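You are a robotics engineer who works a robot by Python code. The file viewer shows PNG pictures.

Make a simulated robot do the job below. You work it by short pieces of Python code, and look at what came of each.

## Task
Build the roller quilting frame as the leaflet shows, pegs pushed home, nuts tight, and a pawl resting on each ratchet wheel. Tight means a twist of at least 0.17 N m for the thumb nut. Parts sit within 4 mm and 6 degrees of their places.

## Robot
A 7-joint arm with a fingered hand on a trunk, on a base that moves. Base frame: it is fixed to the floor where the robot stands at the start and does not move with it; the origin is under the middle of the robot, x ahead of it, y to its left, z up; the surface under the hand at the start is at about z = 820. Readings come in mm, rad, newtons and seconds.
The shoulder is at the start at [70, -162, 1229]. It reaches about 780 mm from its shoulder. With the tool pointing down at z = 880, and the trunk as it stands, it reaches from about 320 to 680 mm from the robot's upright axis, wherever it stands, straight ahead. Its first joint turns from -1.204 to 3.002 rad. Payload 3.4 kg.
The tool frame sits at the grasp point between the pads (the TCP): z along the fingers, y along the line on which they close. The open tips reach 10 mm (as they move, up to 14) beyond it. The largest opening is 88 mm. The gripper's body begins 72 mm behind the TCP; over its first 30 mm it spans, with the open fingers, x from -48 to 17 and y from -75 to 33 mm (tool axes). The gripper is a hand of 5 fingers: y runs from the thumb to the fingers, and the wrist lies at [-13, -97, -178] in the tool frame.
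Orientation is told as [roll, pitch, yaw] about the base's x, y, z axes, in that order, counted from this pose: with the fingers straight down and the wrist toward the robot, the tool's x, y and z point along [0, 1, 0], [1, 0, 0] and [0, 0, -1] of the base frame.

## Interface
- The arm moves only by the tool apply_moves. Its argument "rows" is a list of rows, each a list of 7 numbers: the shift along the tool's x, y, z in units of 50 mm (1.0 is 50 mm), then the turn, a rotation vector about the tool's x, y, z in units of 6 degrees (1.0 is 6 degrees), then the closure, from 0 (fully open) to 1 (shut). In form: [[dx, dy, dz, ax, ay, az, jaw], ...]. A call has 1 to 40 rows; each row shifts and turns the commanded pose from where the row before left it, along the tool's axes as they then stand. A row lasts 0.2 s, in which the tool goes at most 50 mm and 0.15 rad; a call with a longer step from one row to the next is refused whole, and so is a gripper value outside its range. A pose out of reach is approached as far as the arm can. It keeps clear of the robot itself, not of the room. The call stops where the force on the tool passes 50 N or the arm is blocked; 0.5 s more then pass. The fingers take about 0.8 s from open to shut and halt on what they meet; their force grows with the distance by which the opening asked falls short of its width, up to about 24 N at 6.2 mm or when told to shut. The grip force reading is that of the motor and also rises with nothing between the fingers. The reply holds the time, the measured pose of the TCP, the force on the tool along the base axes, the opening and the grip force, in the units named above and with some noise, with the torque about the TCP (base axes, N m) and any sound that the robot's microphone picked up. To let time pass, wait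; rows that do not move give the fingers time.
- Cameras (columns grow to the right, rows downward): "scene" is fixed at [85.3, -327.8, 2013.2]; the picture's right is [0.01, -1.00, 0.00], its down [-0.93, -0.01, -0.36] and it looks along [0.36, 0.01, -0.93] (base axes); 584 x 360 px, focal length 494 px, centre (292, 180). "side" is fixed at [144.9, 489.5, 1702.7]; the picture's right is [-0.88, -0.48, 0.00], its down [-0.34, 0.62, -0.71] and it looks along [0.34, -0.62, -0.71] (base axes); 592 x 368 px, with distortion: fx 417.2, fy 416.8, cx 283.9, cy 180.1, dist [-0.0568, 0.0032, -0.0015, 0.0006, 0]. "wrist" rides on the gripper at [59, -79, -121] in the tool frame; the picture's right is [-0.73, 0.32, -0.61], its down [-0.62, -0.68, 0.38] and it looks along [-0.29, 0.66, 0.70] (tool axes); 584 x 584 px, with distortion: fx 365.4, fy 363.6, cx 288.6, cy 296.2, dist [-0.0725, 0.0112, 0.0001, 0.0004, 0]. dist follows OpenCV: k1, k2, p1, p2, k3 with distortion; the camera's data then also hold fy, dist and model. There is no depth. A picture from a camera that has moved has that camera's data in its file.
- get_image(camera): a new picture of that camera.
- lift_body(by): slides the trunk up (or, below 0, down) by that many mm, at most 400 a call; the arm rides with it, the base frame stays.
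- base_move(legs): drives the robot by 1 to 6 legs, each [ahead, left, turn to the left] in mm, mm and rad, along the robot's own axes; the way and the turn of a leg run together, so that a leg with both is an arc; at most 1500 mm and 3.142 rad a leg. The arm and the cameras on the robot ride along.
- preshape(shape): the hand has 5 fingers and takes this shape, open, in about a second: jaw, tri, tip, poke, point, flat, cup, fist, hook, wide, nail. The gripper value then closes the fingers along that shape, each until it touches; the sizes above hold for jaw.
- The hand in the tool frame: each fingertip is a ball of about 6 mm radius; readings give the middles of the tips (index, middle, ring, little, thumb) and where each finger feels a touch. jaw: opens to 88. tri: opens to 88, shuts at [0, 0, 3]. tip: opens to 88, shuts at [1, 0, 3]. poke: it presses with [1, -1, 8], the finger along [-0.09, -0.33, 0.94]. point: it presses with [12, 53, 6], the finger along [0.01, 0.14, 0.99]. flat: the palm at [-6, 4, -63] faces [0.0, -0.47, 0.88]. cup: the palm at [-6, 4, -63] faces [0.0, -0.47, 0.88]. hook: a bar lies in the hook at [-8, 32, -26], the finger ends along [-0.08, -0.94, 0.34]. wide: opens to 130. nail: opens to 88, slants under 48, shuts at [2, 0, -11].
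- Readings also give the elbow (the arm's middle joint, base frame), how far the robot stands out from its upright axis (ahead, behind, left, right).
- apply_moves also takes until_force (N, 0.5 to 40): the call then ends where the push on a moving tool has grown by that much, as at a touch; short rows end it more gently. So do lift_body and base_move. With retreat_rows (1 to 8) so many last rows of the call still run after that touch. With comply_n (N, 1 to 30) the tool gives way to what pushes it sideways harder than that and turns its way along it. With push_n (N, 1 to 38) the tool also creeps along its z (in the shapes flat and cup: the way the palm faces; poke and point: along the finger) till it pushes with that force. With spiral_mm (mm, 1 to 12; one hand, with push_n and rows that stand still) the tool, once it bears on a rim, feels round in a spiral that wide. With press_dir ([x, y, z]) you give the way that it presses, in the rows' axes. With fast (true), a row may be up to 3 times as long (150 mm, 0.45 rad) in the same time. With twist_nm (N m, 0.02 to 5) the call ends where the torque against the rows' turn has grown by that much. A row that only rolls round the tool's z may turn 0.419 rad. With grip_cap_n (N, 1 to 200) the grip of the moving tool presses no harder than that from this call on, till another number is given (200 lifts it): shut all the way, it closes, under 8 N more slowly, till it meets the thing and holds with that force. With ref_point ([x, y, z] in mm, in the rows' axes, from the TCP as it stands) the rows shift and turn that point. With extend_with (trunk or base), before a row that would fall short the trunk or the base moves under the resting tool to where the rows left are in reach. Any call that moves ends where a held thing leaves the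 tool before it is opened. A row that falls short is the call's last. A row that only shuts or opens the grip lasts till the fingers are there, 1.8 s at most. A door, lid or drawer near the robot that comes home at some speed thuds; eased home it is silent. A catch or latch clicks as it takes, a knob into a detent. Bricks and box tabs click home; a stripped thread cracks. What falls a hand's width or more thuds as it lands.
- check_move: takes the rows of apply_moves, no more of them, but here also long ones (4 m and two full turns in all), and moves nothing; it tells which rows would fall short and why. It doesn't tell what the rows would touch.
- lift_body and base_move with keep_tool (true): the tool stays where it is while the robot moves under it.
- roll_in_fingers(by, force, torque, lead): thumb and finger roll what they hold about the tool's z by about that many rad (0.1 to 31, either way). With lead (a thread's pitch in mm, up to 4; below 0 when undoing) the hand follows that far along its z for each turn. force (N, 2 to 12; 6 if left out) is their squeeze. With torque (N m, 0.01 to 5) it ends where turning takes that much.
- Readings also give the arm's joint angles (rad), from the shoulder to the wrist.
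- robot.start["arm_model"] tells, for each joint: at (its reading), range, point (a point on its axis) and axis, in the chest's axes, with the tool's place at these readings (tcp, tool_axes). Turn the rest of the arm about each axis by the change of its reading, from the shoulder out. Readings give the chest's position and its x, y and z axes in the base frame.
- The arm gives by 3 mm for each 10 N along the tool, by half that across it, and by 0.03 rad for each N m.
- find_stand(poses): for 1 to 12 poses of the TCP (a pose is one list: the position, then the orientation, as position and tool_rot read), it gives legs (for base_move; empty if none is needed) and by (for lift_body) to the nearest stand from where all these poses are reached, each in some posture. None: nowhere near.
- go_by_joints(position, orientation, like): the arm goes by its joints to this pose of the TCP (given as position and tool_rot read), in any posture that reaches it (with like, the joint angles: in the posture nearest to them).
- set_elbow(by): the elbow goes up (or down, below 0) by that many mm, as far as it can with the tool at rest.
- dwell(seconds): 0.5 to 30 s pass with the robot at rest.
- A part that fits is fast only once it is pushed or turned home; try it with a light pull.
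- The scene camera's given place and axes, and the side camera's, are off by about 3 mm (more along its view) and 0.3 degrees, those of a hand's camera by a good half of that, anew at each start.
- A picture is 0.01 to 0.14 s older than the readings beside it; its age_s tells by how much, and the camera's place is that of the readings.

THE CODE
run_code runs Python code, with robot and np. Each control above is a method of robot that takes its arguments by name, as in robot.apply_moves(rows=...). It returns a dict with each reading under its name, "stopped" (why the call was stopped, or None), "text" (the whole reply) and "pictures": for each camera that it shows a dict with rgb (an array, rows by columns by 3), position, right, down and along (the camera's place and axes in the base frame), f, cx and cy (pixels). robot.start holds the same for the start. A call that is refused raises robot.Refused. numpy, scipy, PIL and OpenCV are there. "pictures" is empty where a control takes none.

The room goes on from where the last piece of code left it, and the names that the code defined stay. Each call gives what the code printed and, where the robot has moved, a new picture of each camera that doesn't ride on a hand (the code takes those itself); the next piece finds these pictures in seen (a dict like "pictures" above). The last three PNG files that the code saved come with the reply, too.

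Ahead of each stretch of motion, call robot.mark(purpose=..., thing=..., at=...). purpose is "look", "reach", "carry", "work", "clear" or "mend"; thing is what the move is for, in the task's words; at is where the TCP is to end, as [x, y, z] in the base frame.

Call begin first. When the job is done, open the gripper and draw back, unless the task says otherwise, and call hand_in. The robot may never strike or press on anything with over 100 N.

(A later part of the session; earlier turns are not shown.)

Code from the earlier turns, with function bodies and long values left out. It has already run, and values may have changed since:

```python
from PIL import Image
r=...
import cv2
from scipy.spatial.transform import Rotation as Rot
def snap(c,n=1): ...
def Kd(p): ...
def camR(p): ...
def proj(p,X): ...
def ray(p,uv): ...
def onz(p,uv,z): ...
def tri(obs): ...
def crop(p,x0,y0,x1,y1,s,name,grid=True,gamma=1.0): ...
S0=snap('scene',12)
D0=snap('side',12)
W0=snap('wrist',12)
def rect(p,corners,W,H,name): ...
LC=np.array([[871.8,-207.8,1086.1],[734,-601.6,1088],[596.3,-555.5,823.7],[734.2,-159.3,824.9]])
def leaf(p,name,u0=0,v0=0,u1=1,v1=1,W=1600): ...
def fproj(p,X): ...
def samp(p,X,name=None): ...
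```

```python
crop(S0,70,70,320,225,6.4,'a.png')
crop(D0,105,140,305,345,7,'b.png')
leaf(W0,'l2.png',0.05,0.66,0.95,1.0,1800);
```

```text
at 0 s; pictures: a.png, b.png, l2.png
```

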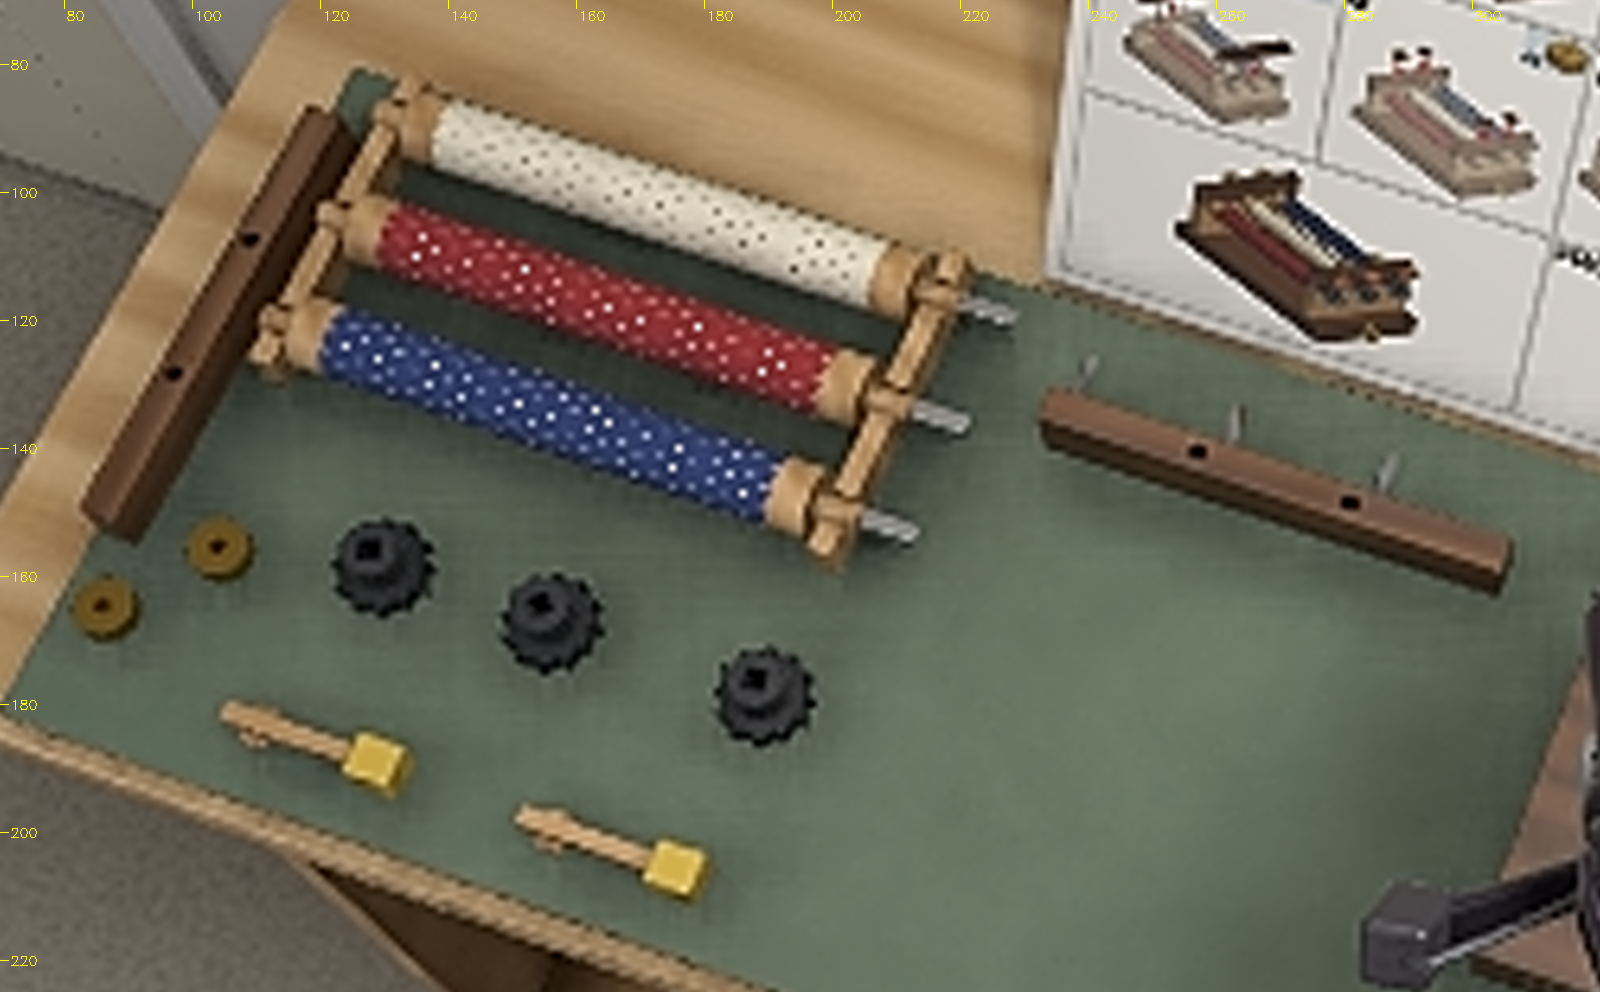

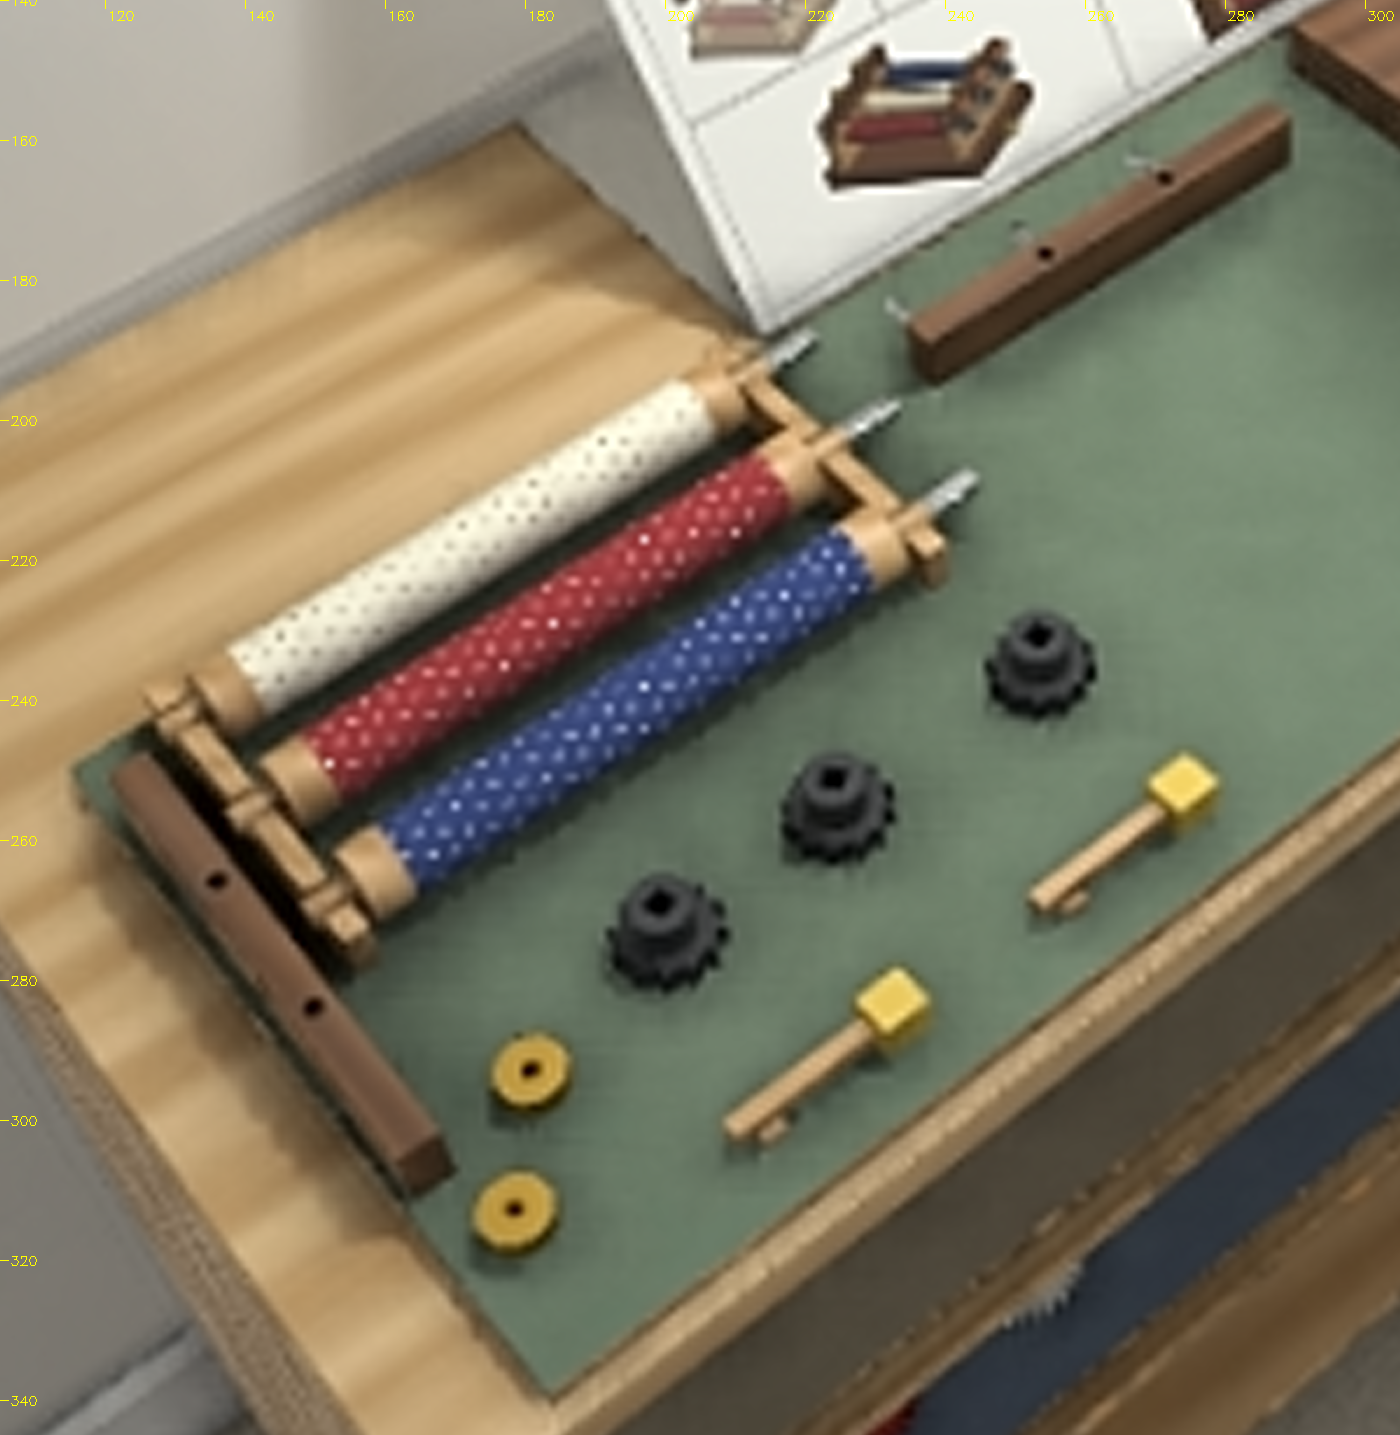

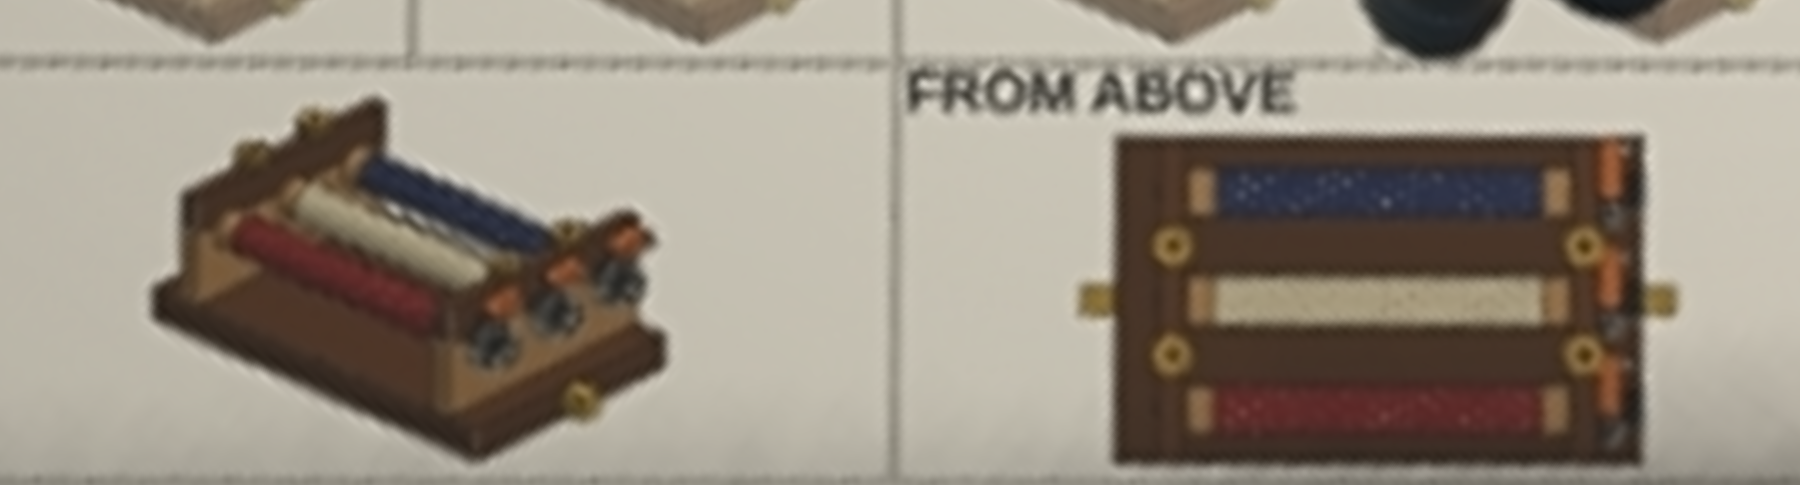

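```python
np.set_printoptions(precision=2,suppress=True,linewidth=170)
pts={
'nutA':([70+102/6.4,70+605/6.4],[105+515/7,140+1209/7]),
'nutB':([70+218/6.4,70+547/6.4],[105+531/7,140+1070/7]),
'nutC':([410+213/8,180+957/8],[340+870/10,70+677/10]),
'capL_h1':([70+250/6.4,70+239/6.4],[105+217/7,140+880/7]),
'capL_h2':([70+174/6.4,70+373/6.4],[105+313/7,140+1006/7]),
'capR_h1':([70+1198/6.4,70+451/6.4],[105+1046/7,140+253/7]),
'capR_h2':([70+1350/6.4,70+502/6.4],[105+1165/7,140+177/7]),
'wh1':([70+370/6.4,70+549/6.4],[105+660/7,140+902/7]),
'wh2':([70+540/6.4,70+603/6.4],[105+834/7,140+778/7]),
'wh3':([70+755/6.4,70+679/6.4],[105+1039/7,140+635/7]),
'peg1':([70+373/6.4,70+760/6.4],[105+893/7,140+998/7]),
'peg2':([70+673/6.4,70+866/6.4],[105+1184/7,140+783/7]),
'pawl2':([410+392/8,180+1032/8],[340+968/10,70+609/10]),
'matFL':([70.5,181.5],[105+552/7,140+1400/7]),
'matBL':([70+355/6.4,70+68/6.4],[105+70/7,140+768/7]),
'matFR':([410+522/8,180+1175/8],[340+1095/10,70+620/10]),
'baseFR':([410+138/8,180+668/8],[340+617/10,70+597/10]),
'baseBR':([410+300/8,180+68/8],[340+160/10,70+340/10]),
'w1s1':([410+425/8,180+378/8],[340+506/10,70+280/10]),
'w1s2':([410+372/8,180+595/8],[340+668/10,70+364/10]),
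'w2s1':([410+648/8,180+455/8],[340+620/10,70+210/10]),
'w2s2':([410+598/8,180+670/8],[340+783/10,70+292/10]),
'w2s1t':([410+693/8,180+425/8],[340+640/10,70+117/10]),
'w2s2t':([410+645/8,180+648/8],[340+803/10,70+200/10]),
}
P={}
for k,(a,b) in pts.items():
    X,e=tri([(S0,a),(D0,b)]); P[k]=X; print(k,X,e)
d=P['matFR']-P['matFL']; print(np.degrees(np.arctan2(d[1],d[0])),np.linalg.norm(d))
```

```text
nutA [568.73 210.56 836.06] [array([0.12, 1.27]), array([-1.23, -0.78])]
nutB [595.31 167.81 835.86] [array([0.12, 1.14]), array([-1.08, -0.68])]
nutC [ 239.36 -660.08  845.29] [array([0.03, 1.3 ]), array([-0.84, -0.38])]
capL_h1 [727.91 168.39 852.65] [array([0.2 , 1.08]), array([-1.01, -0.64])]
capL_h2 [665.45 190.42 852.53] [array([0.17, 1.09]), array([-1.04, -0.66])]
capR_h1 [ 634.46 -229.88  856.56] [array([0.1 , 1.14]), array([-0.85, -0.56])]
capR_h2 [ 612.41 -291.71  858.44] [array([0.07, 0.97]), array([-0.7 , -0.46])]
wh1 [588.83 100.43 851.09] [array([0.11, 1.11]), array([-1.01, -0.64])]
wh2 [565.5  29.3 852.1] [array([0.1 , 1.31]), array([-1.13, -0.72])]
wh3 [534.18 -59.27 853.4 ] [array([0.07, 1.2 ]), array([-0.99, -0.63])]
peg1 [501.49  90.   843.58] [array([0.06, 1.24]), array([-1.13, -0.71])]
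peg2 [458.67 -32.49 844.79] [array([0.03, 1.46]), array([-1.23, -0.76])]
pawl2 [ 219.13 -709.08  846.98] [array([0.04, 1.16]), array([-0.73, -0.32])]
matFL [527.48 250.92 817.8 ] [array([0.09, 1.54]), array([-1.53, -0.98])]
matBL [828.97 147.28 824.17] [array([0.22, 1.  ]), array([-0.92, -0.58])]
matFR [ 181.19 -747.68  830.13] [array([0.05, 1.34]), array([-0.84, -0.35])]
baseFR [ 321.15 -641.49  859.83] [array([0.03, 0.88]), array([-0.57, -0.28])]
baseBR [ 507.98 -707.27  859.67] [array([0.06, 1.37]), array([-0.83, -0.49])]
w1s1 [ 393.84 -715.22  916.3 ] [array([0.05, 1.13]), array([-0.68, -0.37])]
w1s2 [ 331.17 -693.46  916.47] [array([0.04, 0.89]), array([-0.54, -0.27])]
w2s1 [ 372.64 -776.5   915.48] [array([0.05, 1.02]), array([-0.6 , -0.31])]
w2s2 [ 310.2  -754.47  915.7 ] [array([0.06, 1.28]), array([-0.77, -0.37])]
w2s1t [ 372.09 -774.74  952.92] [array([0.04, 0.76]), array([-0.44, -0.23])]
w2s2t [ 310.29 -754.25  951.12] [array([0.04, 0.74]), array([-0.44, -0.21])]
-109.12567576924482 1057.0075996804778
at 0 s; pictures: none, as the robot has not moved
```

```python
crop(W0,70,150,420,584,3.2,'a.png')
crop(D0,280,95,420,190,11,'b.png')
crop(S0,290,140,460,285,8,'c.png');
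```

```text
at 0 s; pictures: a.png, b.png, c.png
```

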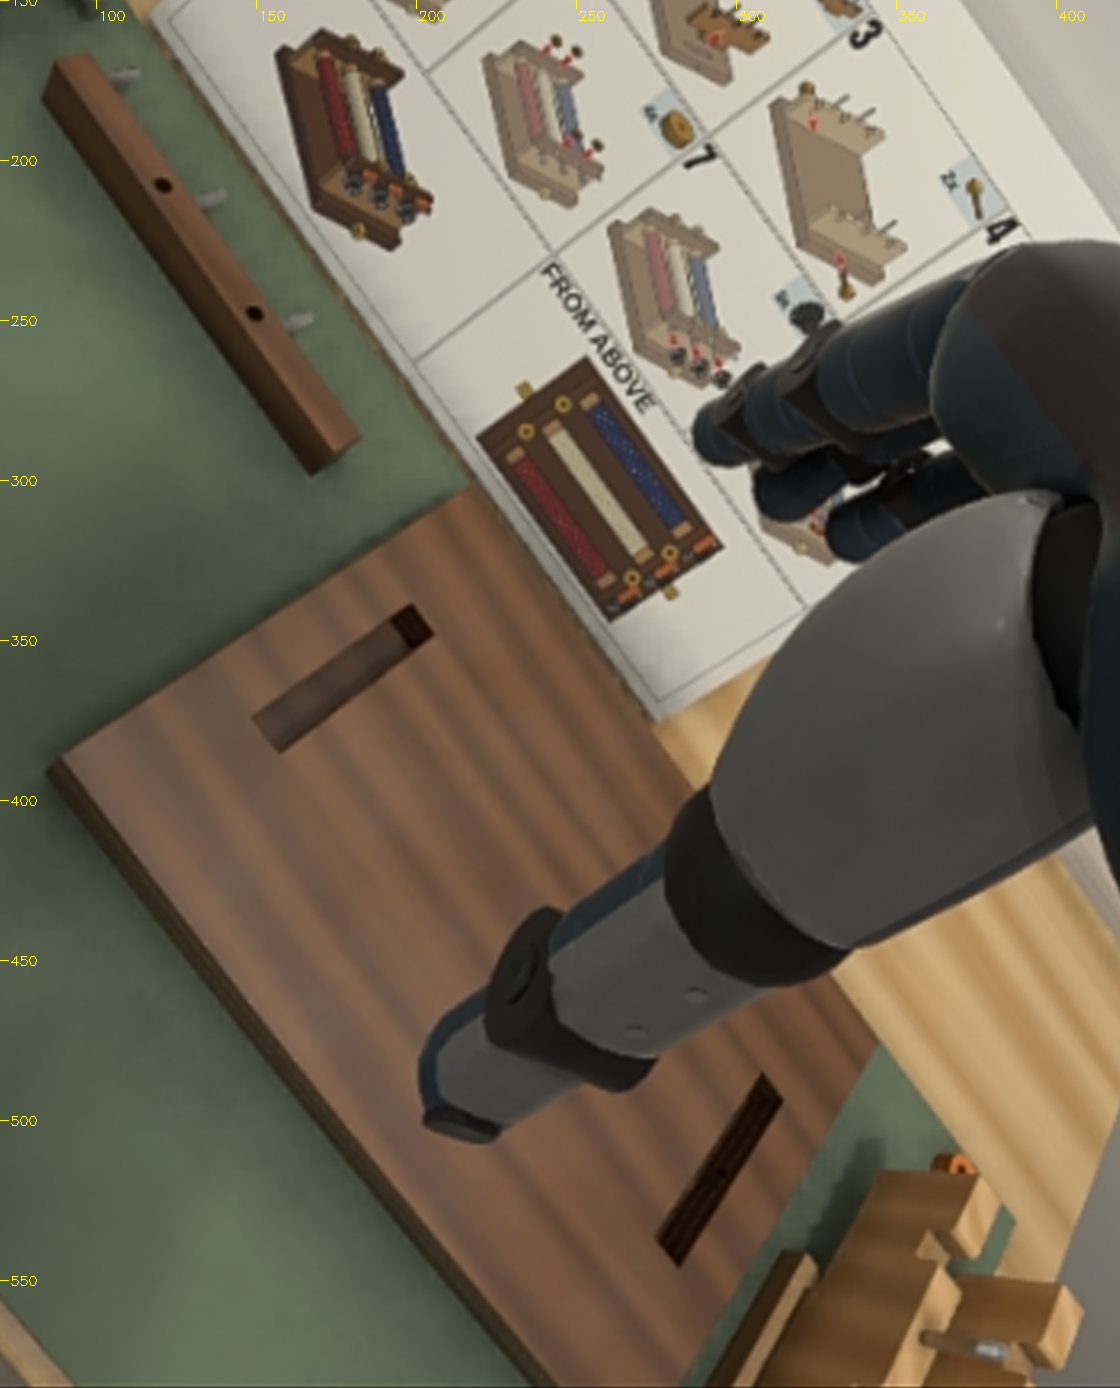

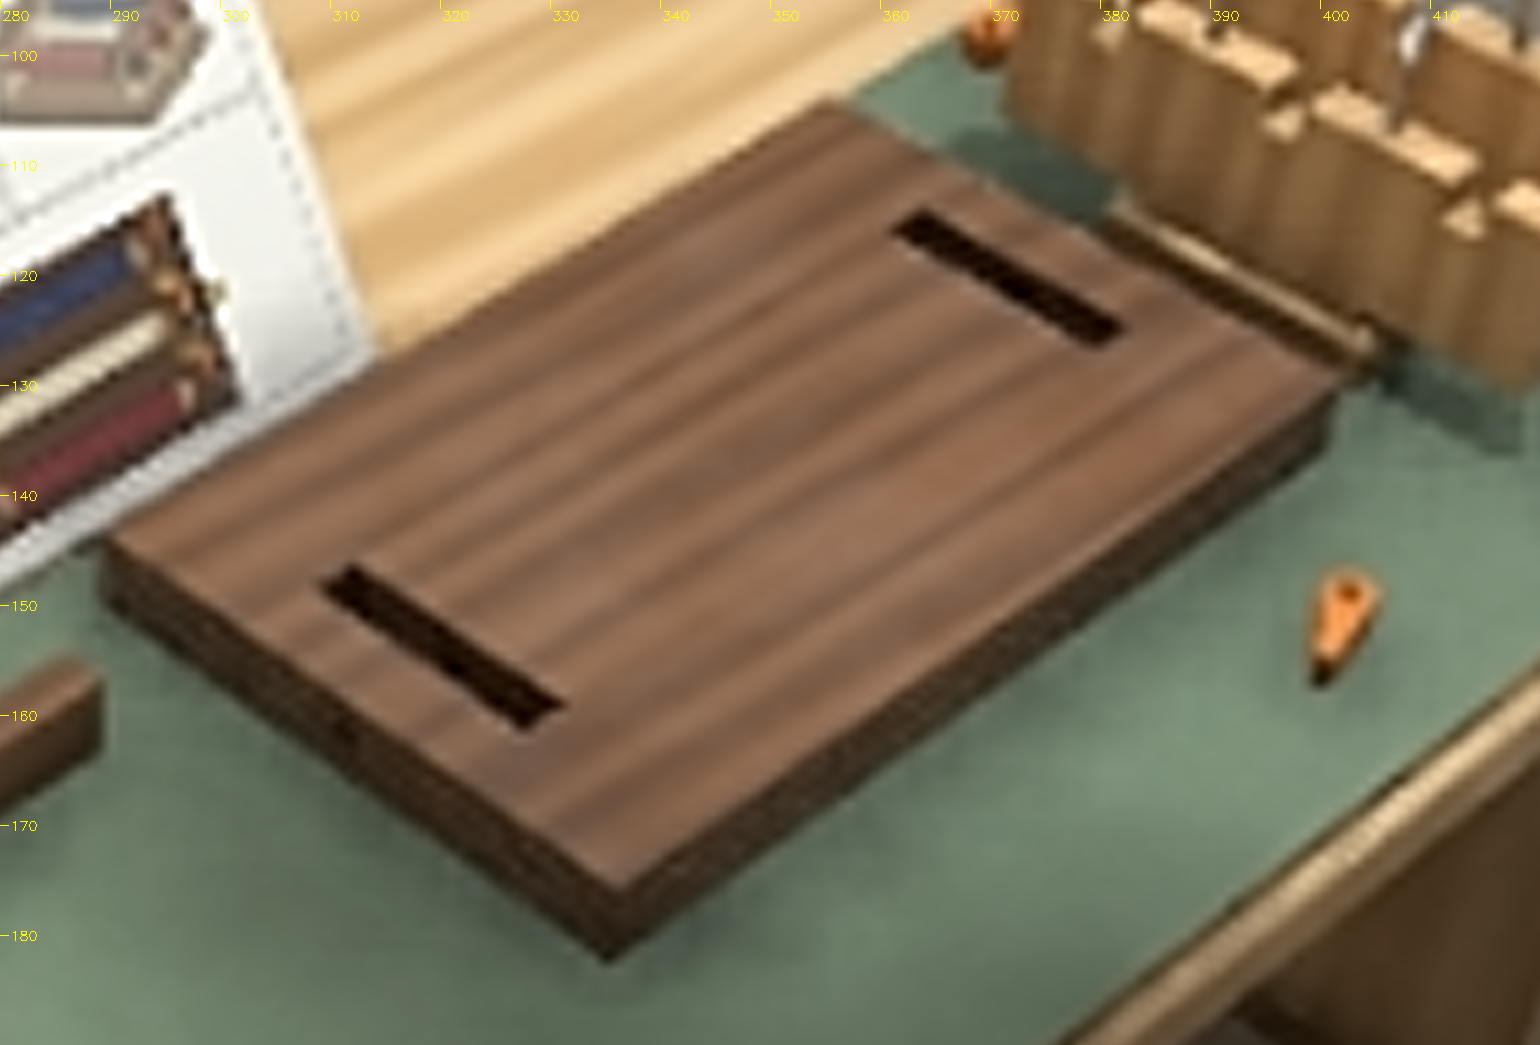

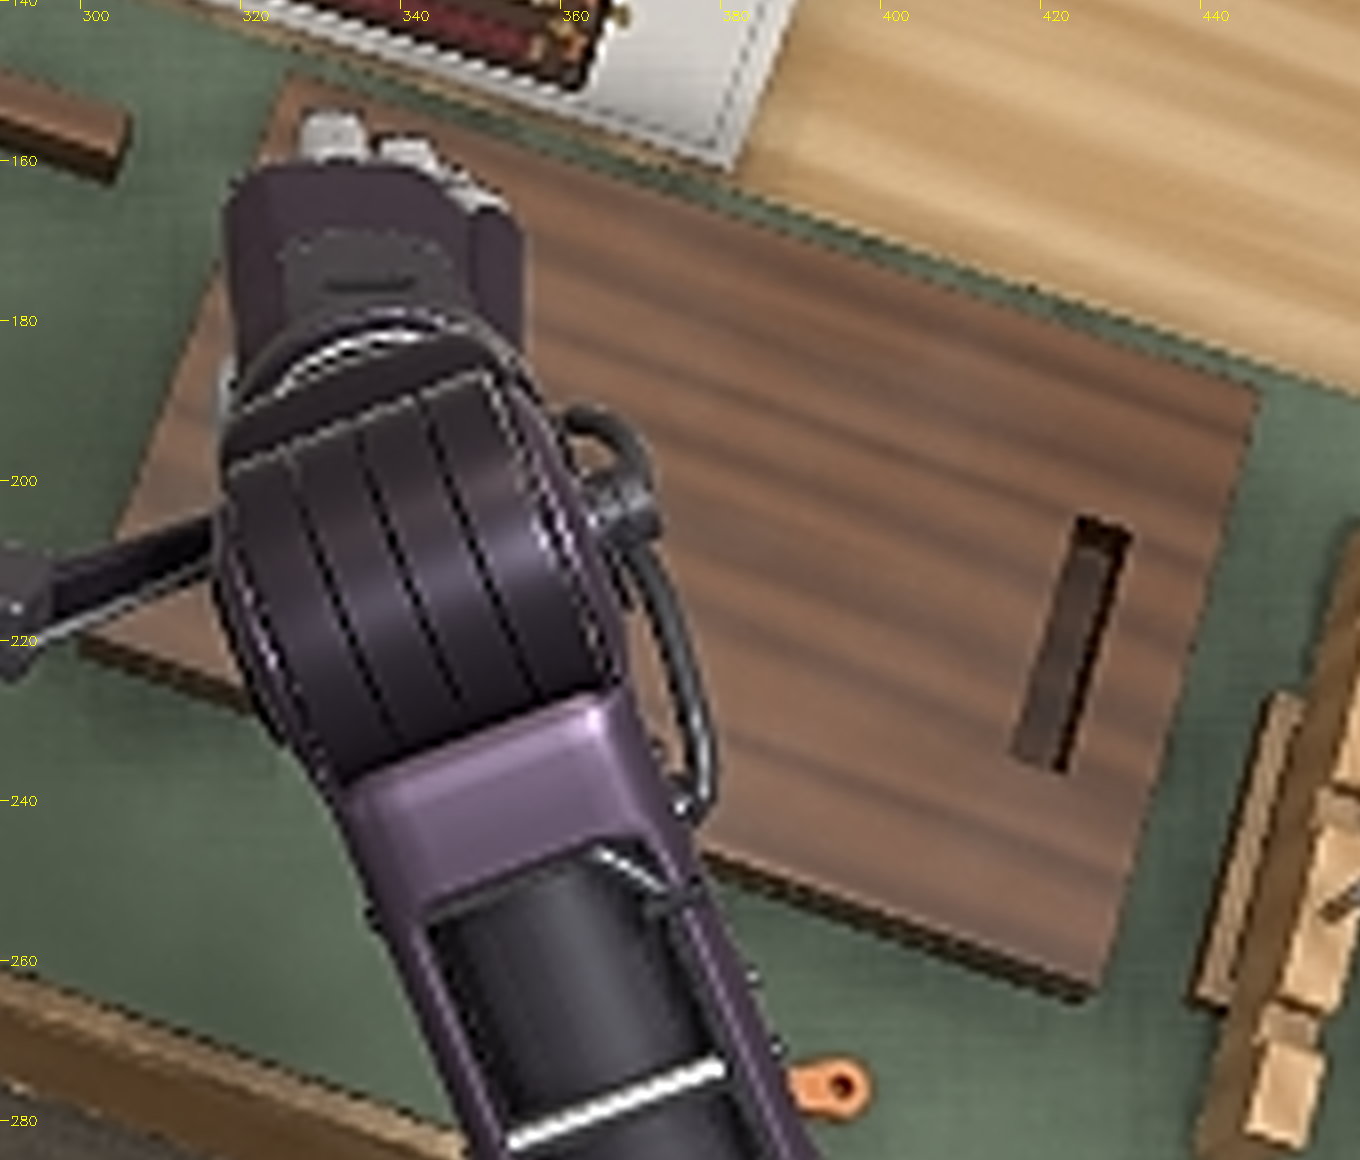

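```python
from scipy.optimize import least_squares
R0=np.array([[0,1,0],[1,0,0],[0,0,-1.]]).T   # columns: tool x,y,z in base
def Rtool(rpy): return Rot.from_euler('xyz',rpy).as_matrix()@R0
def rpy_of(R): return Rot.from_matrix(R@R0.T).as_euler('xyz')
IM={'S0':('scene',S0),'D0':('side',D0),'W0':('wrist',W0)}
OBS={}
def ob(name,im,uv): OBS.setdefault(name,{})[im]=np.array(uv,float)
for k,(a,b) in pts.items():
    if k in('matFL','w2s1t','w2s2t'): continue
    ob(k,'S0',a); ob(k,'D0',b)
w=lambda x,y:[70+x/3.2,150+y/3.2]; dd=lambda x,y:[280+x/11,95+y/11]; ss=lambda x,y:[290+x/8,140+y/8]
ob('capR_h1','W0',w(163.5,185.5)); ob('capR_h2','W0',w(255,313.5))
ob('baseBL','W0',w(470,485)); ob('baseBL','D0',dd(103,535)); ob('baseBL','S0',ss(291,72))
ob('baseFL','W0',w(61,757)); ob('baseFL','D0',dd(618,893))
ob('baseFLb','W0',w(45,773)); ob('baseFLb','D0',dd(608,966)); ob('baseFLb','S0',ss(74,655))
ob('baseBR','W0',w(881,1044)); ob('baseBR','S0',ss(1262,388)); ob('baseBR','D0',dd(829,96))
ob('baseFR','S0',ss(1101,985)); ob('baseFR','D0',dd(1346,380))
for n,a,b in [('sL_bl',(413,603),(351,563)),('sL_br',(435,633),(318,585)),('sL_fl',(251,718),(568,706)),('sL_fr',(279,753),(530,733))]:
    pass
ob('sL_bl','W0',w(413,603)); ob('sL_bl','D0',dd(318,585))
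ob('sL_br','W0',w(435,633)); ob('sL_br','D0',dd(351,563))
ob('sL_fl','W0',w(251,718)); ob('sL_fl','D0',dd(528,733))
ob('sL_fr','W0',w(279,753)); ob('sL_fr','D0',dd(568,706))
ob('sR_bl','W0',w(763,1072)); ob('sR_bl','D0',dd(888,229)); ob('sR_bl','S0',ss(1078,512))
ob('sR_br','W0',w(784,1099)); ob('sR_br','D0',dd(923,207)); ob('sR_br','S0',ss(1133,529))
ob('sR_fl','W0',w(654,1239)); ob('sR_fl','D0',dd(1097,352)); ob('sR_fl','S0',ss(1008,757))
ob('sR_fr','W0',w(680,1269)); ob('sR_fr','D0',dd(1130,329)); ob('sR_fr','S0',ss(1066,775))
ob('pawl1','S0',ss(842,1086)); ob('pawl1','D0',dd(1349,593))
ob('pawl3','S0',[410+565/8,180+164/8]); ob('pawl3','W0',w(958,1165))
ob('leafTL','S0',[245.3,5.8]); ob('leafTL','D0',[170,90.5]); ob('leafTL','W0',[272.5,12.3])
ob('leafBR','S0',ss(735,172)); ob('leafBR','W0',w(657,723))
ob('w1s1','W0',w(927,1339))
ZG=[['nutA','nutB','nutC'],['capL_h1','capL_h2','capR_h1','capR_h2'],['wh1','wh2','wh3'],['peg1','peg2'],['pawl1','pawl2','pawl3'],['matBL','matFR','baseFLb'],
 ['baseBL','baseFL','baseBR','baseFR','sL_bl','sL_br','sL_fl','sL_fr','sR_bl','sR_br','sR_fl','sR_fr'],['w1s1','w1s2','w2s1','w2s2']]
CAL={'scene':np.zeros(6),'side':np.zeros(6),'wrist':np.zeros(6)}
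def corr(p,kind,c=None,extra=None):
    c=CAL[kind] if c is None else c
    if extra is not None: c=c+extra
    R=camR(p); q=dict(p)
    R2=Rot.from_rotvec(c[3:]).as_matrix()@R
    q['position']=np.array(p['position'])+R.T@c[:3]; q['right'],q['down'],q['along']=R2
    return q
SIG={'scene':[3,3,4.5]+[0.005]*3,'side':[3,3,4.5]+[0.005]*3,'wrist':[1.7,1.7,2.5]+[0.003]*3}
ZFIX={}
def ba(verbose=True):
    names=[n for n in OBS if len(OBS[n])>=2]
    wims=[i for i in IM if IM[i][0]=='wrist' and any(i in OBS[n] for n in names)]
    X0=[tri([(corr(IM[i][1],IM[i][0]),uv) for i,uv in OBS[n].items()])[0] for n in names]
    x0=np.r_[CAL['scene'],CAL['side'],CAL['wrist'],np.zeros(6*len(wims)),np.ravel(X0)]
    idx={n:i for i,n in enumerate(names)}
    byim={i:([idx[n] for n in names if i in OBS[n]],np.array([OBS[n][i] for n in names if i in OBS[n]])) for i in IM}
    o=18+6*len(wims)
    def res(x,det=False):
        c={'scene':x[:6],'side':x[6:12],'wrist':x[12:18]}; X=x[o:].reshape(-1,3); r=[]; D={}
        for i,(ii,uv) in byim.items():
            if not ii: continue
            k,p=IM[i]; ex=x[18+6*wims.index(i):24+6*wims.index(i)] if k=='wrist' else None
            u,v=fproj(corr(p,k,c[k],ex),X[ii]); e=np.c_[u,v]-uv; D[i]=(ii,e); r.append(e.ravel()/(0.4 if k=='wrist' else 0.3))
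        for k in c: r.append(c[k]/SIG[k])
        r.append((x[18:o].reshape(-1,6)/np.array([.25,.25,.25,.001,.001,.001])).ravel())
        for g in ZG:
            z=np.array([X[idx[n],2] for n in g if n in idx])
            if len(z)>1: r.append((z-z.mean())/0.3)
        for n,(z,s) in ZFIX.items():
            if n in idx: r.append([(X[idx[n],2]-z)/s])
        return D if det else np.concatenate(r)
    s=least_squares(res,x0,loss='soft_l1',f_scale=2,x_scale='jac')
    x=s.x; CAL['scene'],CAL['side'],CAL['wrist']=x[:6],x[6:12],x[12:18]
    for n,X in zip(names,x[o:].reshape(-1,3)): P[n]=X
    if verbose:
        for k in CAL: print(k,CAL[k][:3],np.degrees(CAL[k][3:]))
        for i,(ii,e) in res(x,True).items():
            print(i,'rms',np.sqrt((e**2).mean()).round(2),[(names[j],ee.round(1).tolist()) for j,ee in zip(ii,e) if np.abs(ee).max()>0.8])
    return x
ba()
d=P['baseBR']-P['baseBL']; print(np.degrees(np.arctan2(d[1],d[0])))
d=P['baseFR']-P['baseFL']; print(np.degrees(np.arctan2(d[1],d[0])))
O=np.mean([P[k] for k in ['baseBL','baseFL','baseBR','baseFR']],0); O[2]=0
TH=np.radians(-19.2)
def setT():
    global U,V,RT
    V=np.array([np.cos(TH),np.sin(TH),0]); U=np.array([np.sin(TH),-np.cos(TH),0]); RT=np.c_[U,V,[0,0,1]]
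setT()
toT=lambda X:(np.array(X)-O)@RT
frT=lambda X:np.array(X,float)@RT.T+O
print(O)
for k in P: print(k,toT(P[k]))
```

```text
scene [ 1.63  2.21 -3.02] [ 0.21  0.09 -0.02]
side [-0.85  0.63  3.5 ] [ 0.06 -0.04 -0.17]
wrist [-0.06 -0.79 -0.22] [ 0.05 -0.06  0.22]
S0 rms 0.15 []
D0 rms 0.14 []
W0 rms 0.2 []
-109.01975458570091
-109.10766669670063
[ 463.98 -525.86    0.  ]
nutA [-729.14 -147.5   837.87]
nutB [-697.54 -108.57  837.84]
nutC [ 204.14 -170.19  837.89]
capL_h1 [-741.21   15.88  854.75]
capL_h2 [-741.61  -50.1   854.74]
capR_h1 [-335.15   60.2   854.74]
capR_h2 [-269.41   60.39  854.8 ]
wh1 [-632.06  -92.23  851.98]
wh2 [-557.44  -90.56  851.99]
wh3 [-463.59  -90.59  852.  ]
peg1 [-593.77 -170.82  843.71]
peg2 [-464.16 -170.71  843.69]
pawl2 [ 258.13 -172.95  837.92]
matFL [-754.45 -195.49  817.8 ]
matBL [-754.46  118.48  825.13]
matFR [ 305.63 -197.04  825.02]
baseFR [159.85 -99.16 854.36]
baseBR [160.35  99.92 854.34]
w1s1 [205.35  -5.75 909.17]
w1s2 [205.65 -72.1  909.19]
w2s1 [270.36  -5.61 909.15]
w2s2 [270.18 -71.81 909.15]
w2s1t [265.26  -4.93 952.92]
w2s2t [266.23 -70.03 951.12]
baseBL [-160.24   98.91  854.29]
baseFL [-159.96  -99.67  854.27]
baseFLb [-160.06  -99.22  825.11]
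sL_bl [-132.76   40.8   854.4 ]
sL_br [-117.79   41.06  854.33]
sL_fl [-133.54  -41.12  854.36]
sL_fr [-117.3   -40.63  854.36]
sR_bl [116.7   40.93 854.38]
sR_br [133.14  41.3  854.33]
sR_fl [116.52 -41.06 854.37]
sR_fr [133.52 -40.39 854.29]
pawl1 [  98.41 -149.68  837.9 ]
pawl3 [246.77 105.29 837.79]
leafTL [-433.64  276.77 1084.48]
leafBR [-14.34 131.17 819.32]
at 0 s; pictures: none, as the robot has not moved
```

```python
TH=np.radians(-19.06); setT()
def C(i): return corr(IM[i][1],IM[i][0])
def plane(p,org,ax,ay,x0,x1,y0,y1,s,name=None,st=10,gamma=1.0,lines=False):
    # view of plane org+ax*x+ay*y (table frame); y up
    xs=np.arange(x0,x1,1/s); ys=np.arange(y1,y0,-1/s)
    gx,gy=np.meshgrid(xs,ys)
    X=frT(np.array(org,float)+gx[...,None]*np.array(ax,float)+gy[...,None]*np.array(ay,float))
    im=samp(p,X); im=((im/255.)**gamma*255).astype(np.uint8).copy()
    for x in range(int(np.ceil(x0/st))*st,int(x1),st):
        px=int(round((x-x0)*s)); cv2.line(im,(px,0),(px,8),(255,255,0),1); cv2.putText(im,str(x),(px+2,20),0,0.42,(255,255,0),1)
        for y in range(int(np.ceil(y0/st))*st,int(y1),st):
            py=int(round((y1-y)*s)); 
            if 0<=py<im.shape[0] and px<im.shape[1]: im[max(py-1,0):py+1,max(px-1,0):px+1]=(0,255,255)
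    for y in range(int(np.ceil(y0/st))*st,int(y1),st):
        py=int(round((y1-y)*s)); cv2.line(im,(0,py),(8,py),(255,255,0),1); cv2.putText(im,str(y),(10,py+5),0,0.42,(255,255,0),1)
    if name: Image.fromarray(im).save(name)
    return im
def top(p,z,u0,u1,v0,v1,s,name=None,**k): return plane(p,[0,0,z],[1,0,0],[0,1,0],u0,u1,v0,v1,s,name,**k)
def hcat(ims,name):
    H=max(i.shape[0] for i in ims)
    Image.fromarray(np.hstack([np.pad(i,((0,H-i.shape[0]),(0,4),(0,0))) for i in ims])).save(name)
def vcat(ims,name):
    W=max(i.shape[1] for i in ims)
    Image.fromarray(np.vstack([np.pad(i,((0,4),(0,W-i.shape[1]),(0,0))) for i in ims])).save(name)
top(C('S0'),909,150,330,-200,130,4,'a.png',st=20)
top(C('S0'),852,-770,-200,-200,140,3,'b.png',st=20)
top(C('D0'),852,-770,-200,-200,140,3,'c.png',st=20);
```

```text
at 0 s; pictures: a.png, b.png, c.png
```

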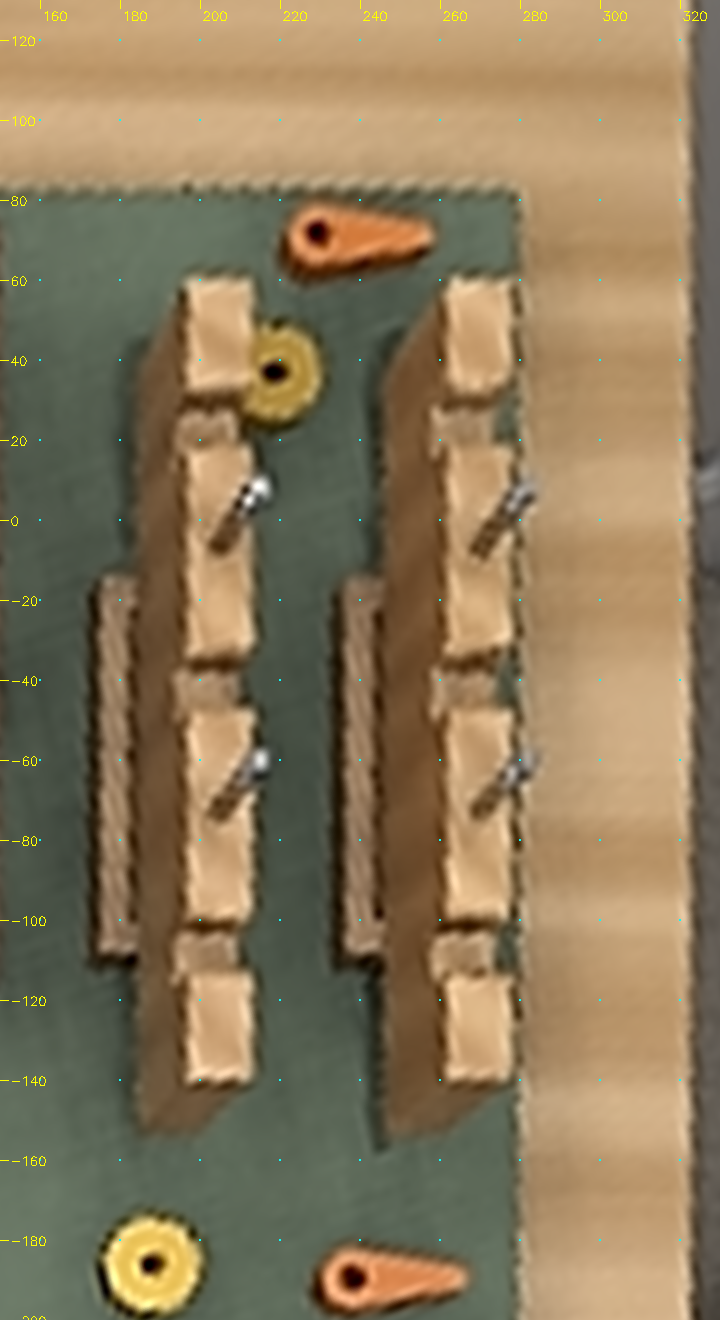

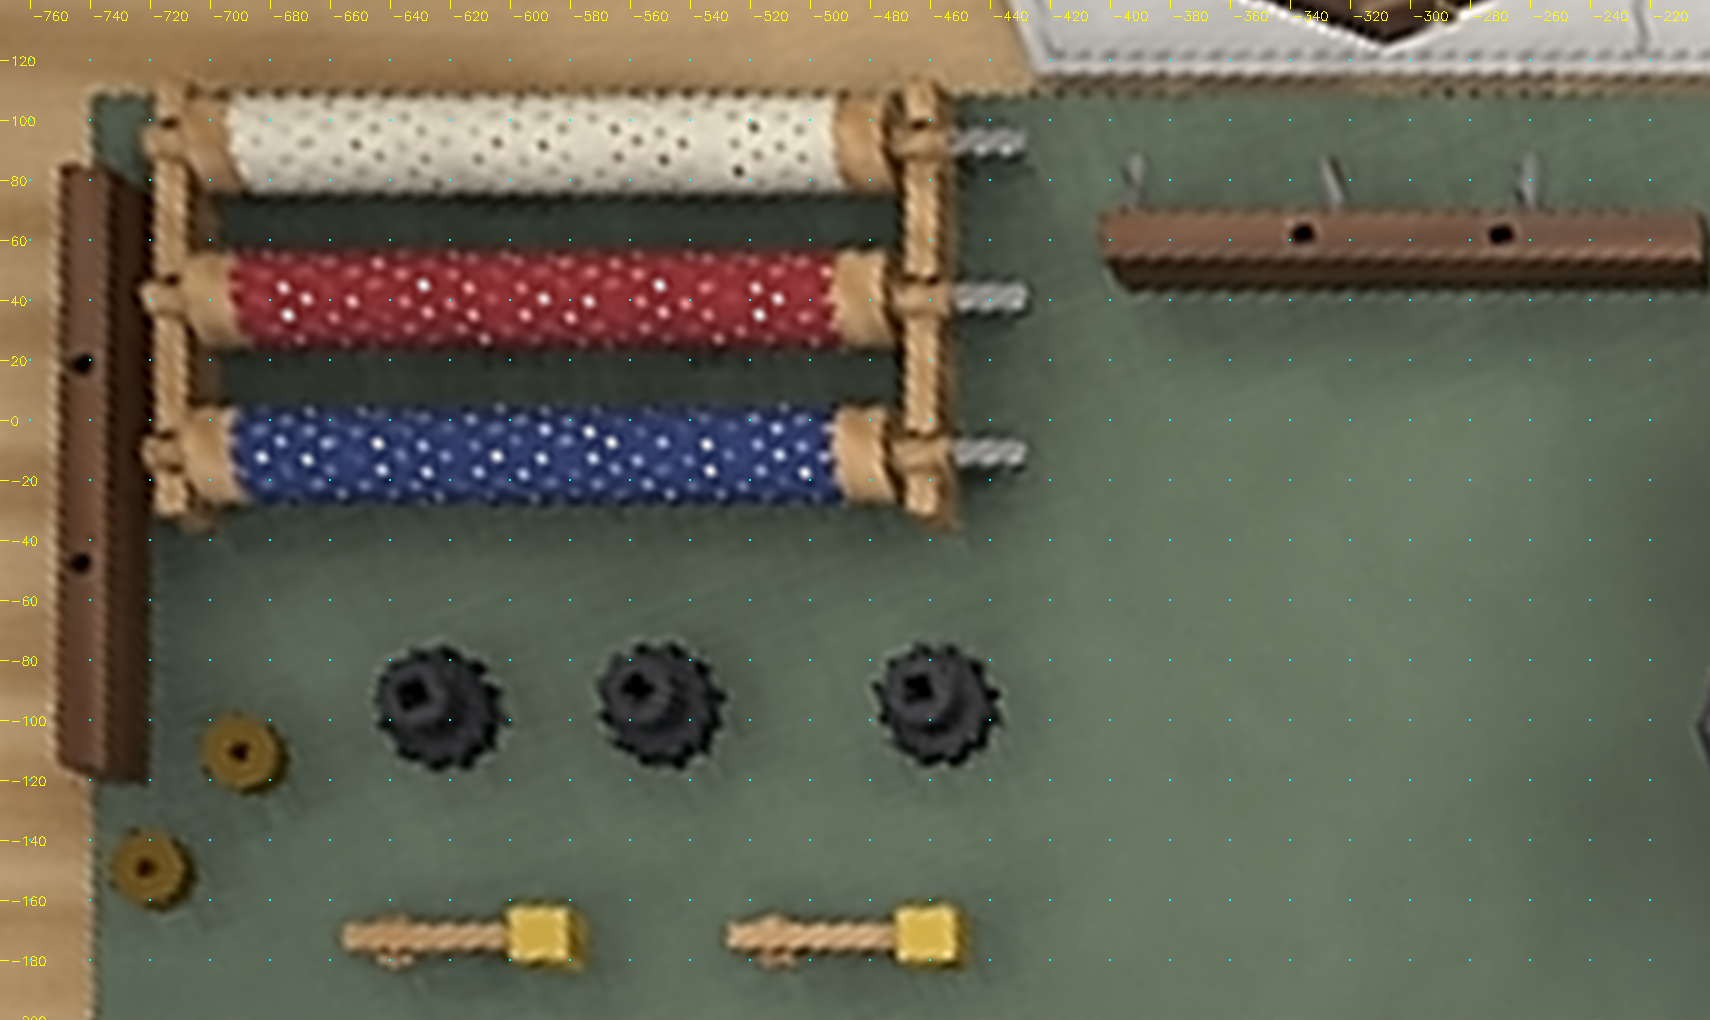

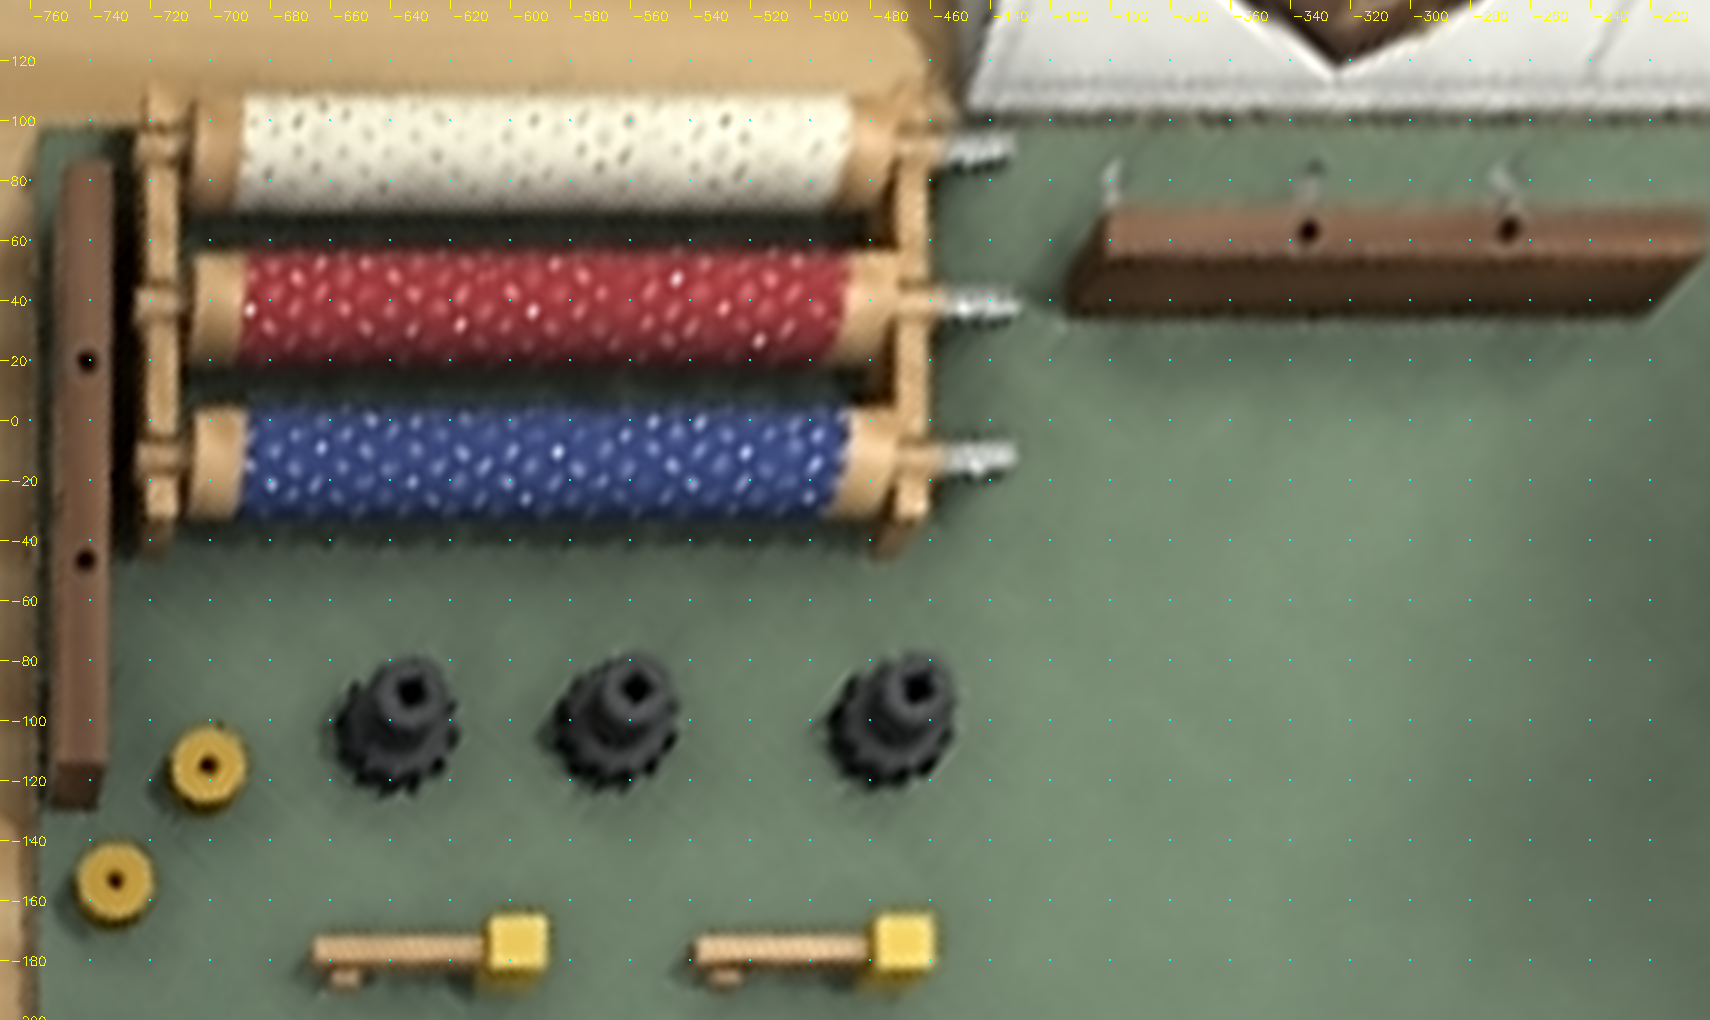

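```python
a=plane(C('D0'),[-160,0,0],[0,-1,0],[0,0,1],-110,110,810,870,7,gamma=0.5)
b=plane(C('D0'),[197.5,0,0],[0,-1,0],[0,0,1],-80,160,815,965,6,gamma=0.8)
vcat([a,b],'a.png')
a=crop(W0,270,490,420,584,9,'b.png',gamma=0.7)
for n,(a,b) in {'railBL':([410+310/8,180+371/8],[340+408/10,70+437/10]),'railFL':([410+238/8,180+677/8],[340+636/10,70+567/10])}.items():
    X,e=tri([(C('S0'),a),(C('D0'),b)]); print(n,toT(X),e)
X,e=tri([(C('S0'),[410+310/8,180+371/8]),(C('W0'),w(787,1251))]); print(toT(X),e)
print(toT([0,0,0]),toT([70,-162,1229]))
```

```text
railBL [186.89   8.13 846.69] [array([0.  , 0.05]), array([-0.03, -0.02])]
railFL [189.14 -88.39 843.33] [array([-0.02, -0.6 ]), array([0.39, 0.19])]
[191.25  13.67 827.24] [array([-0.06,  0.7 ]), array([ 0.65, -1.17])]
[-345.51 -610.27    0.  ] [-215.25 -491.21 1229.  ]
at 0 s; pictures: a.png, b.png
```

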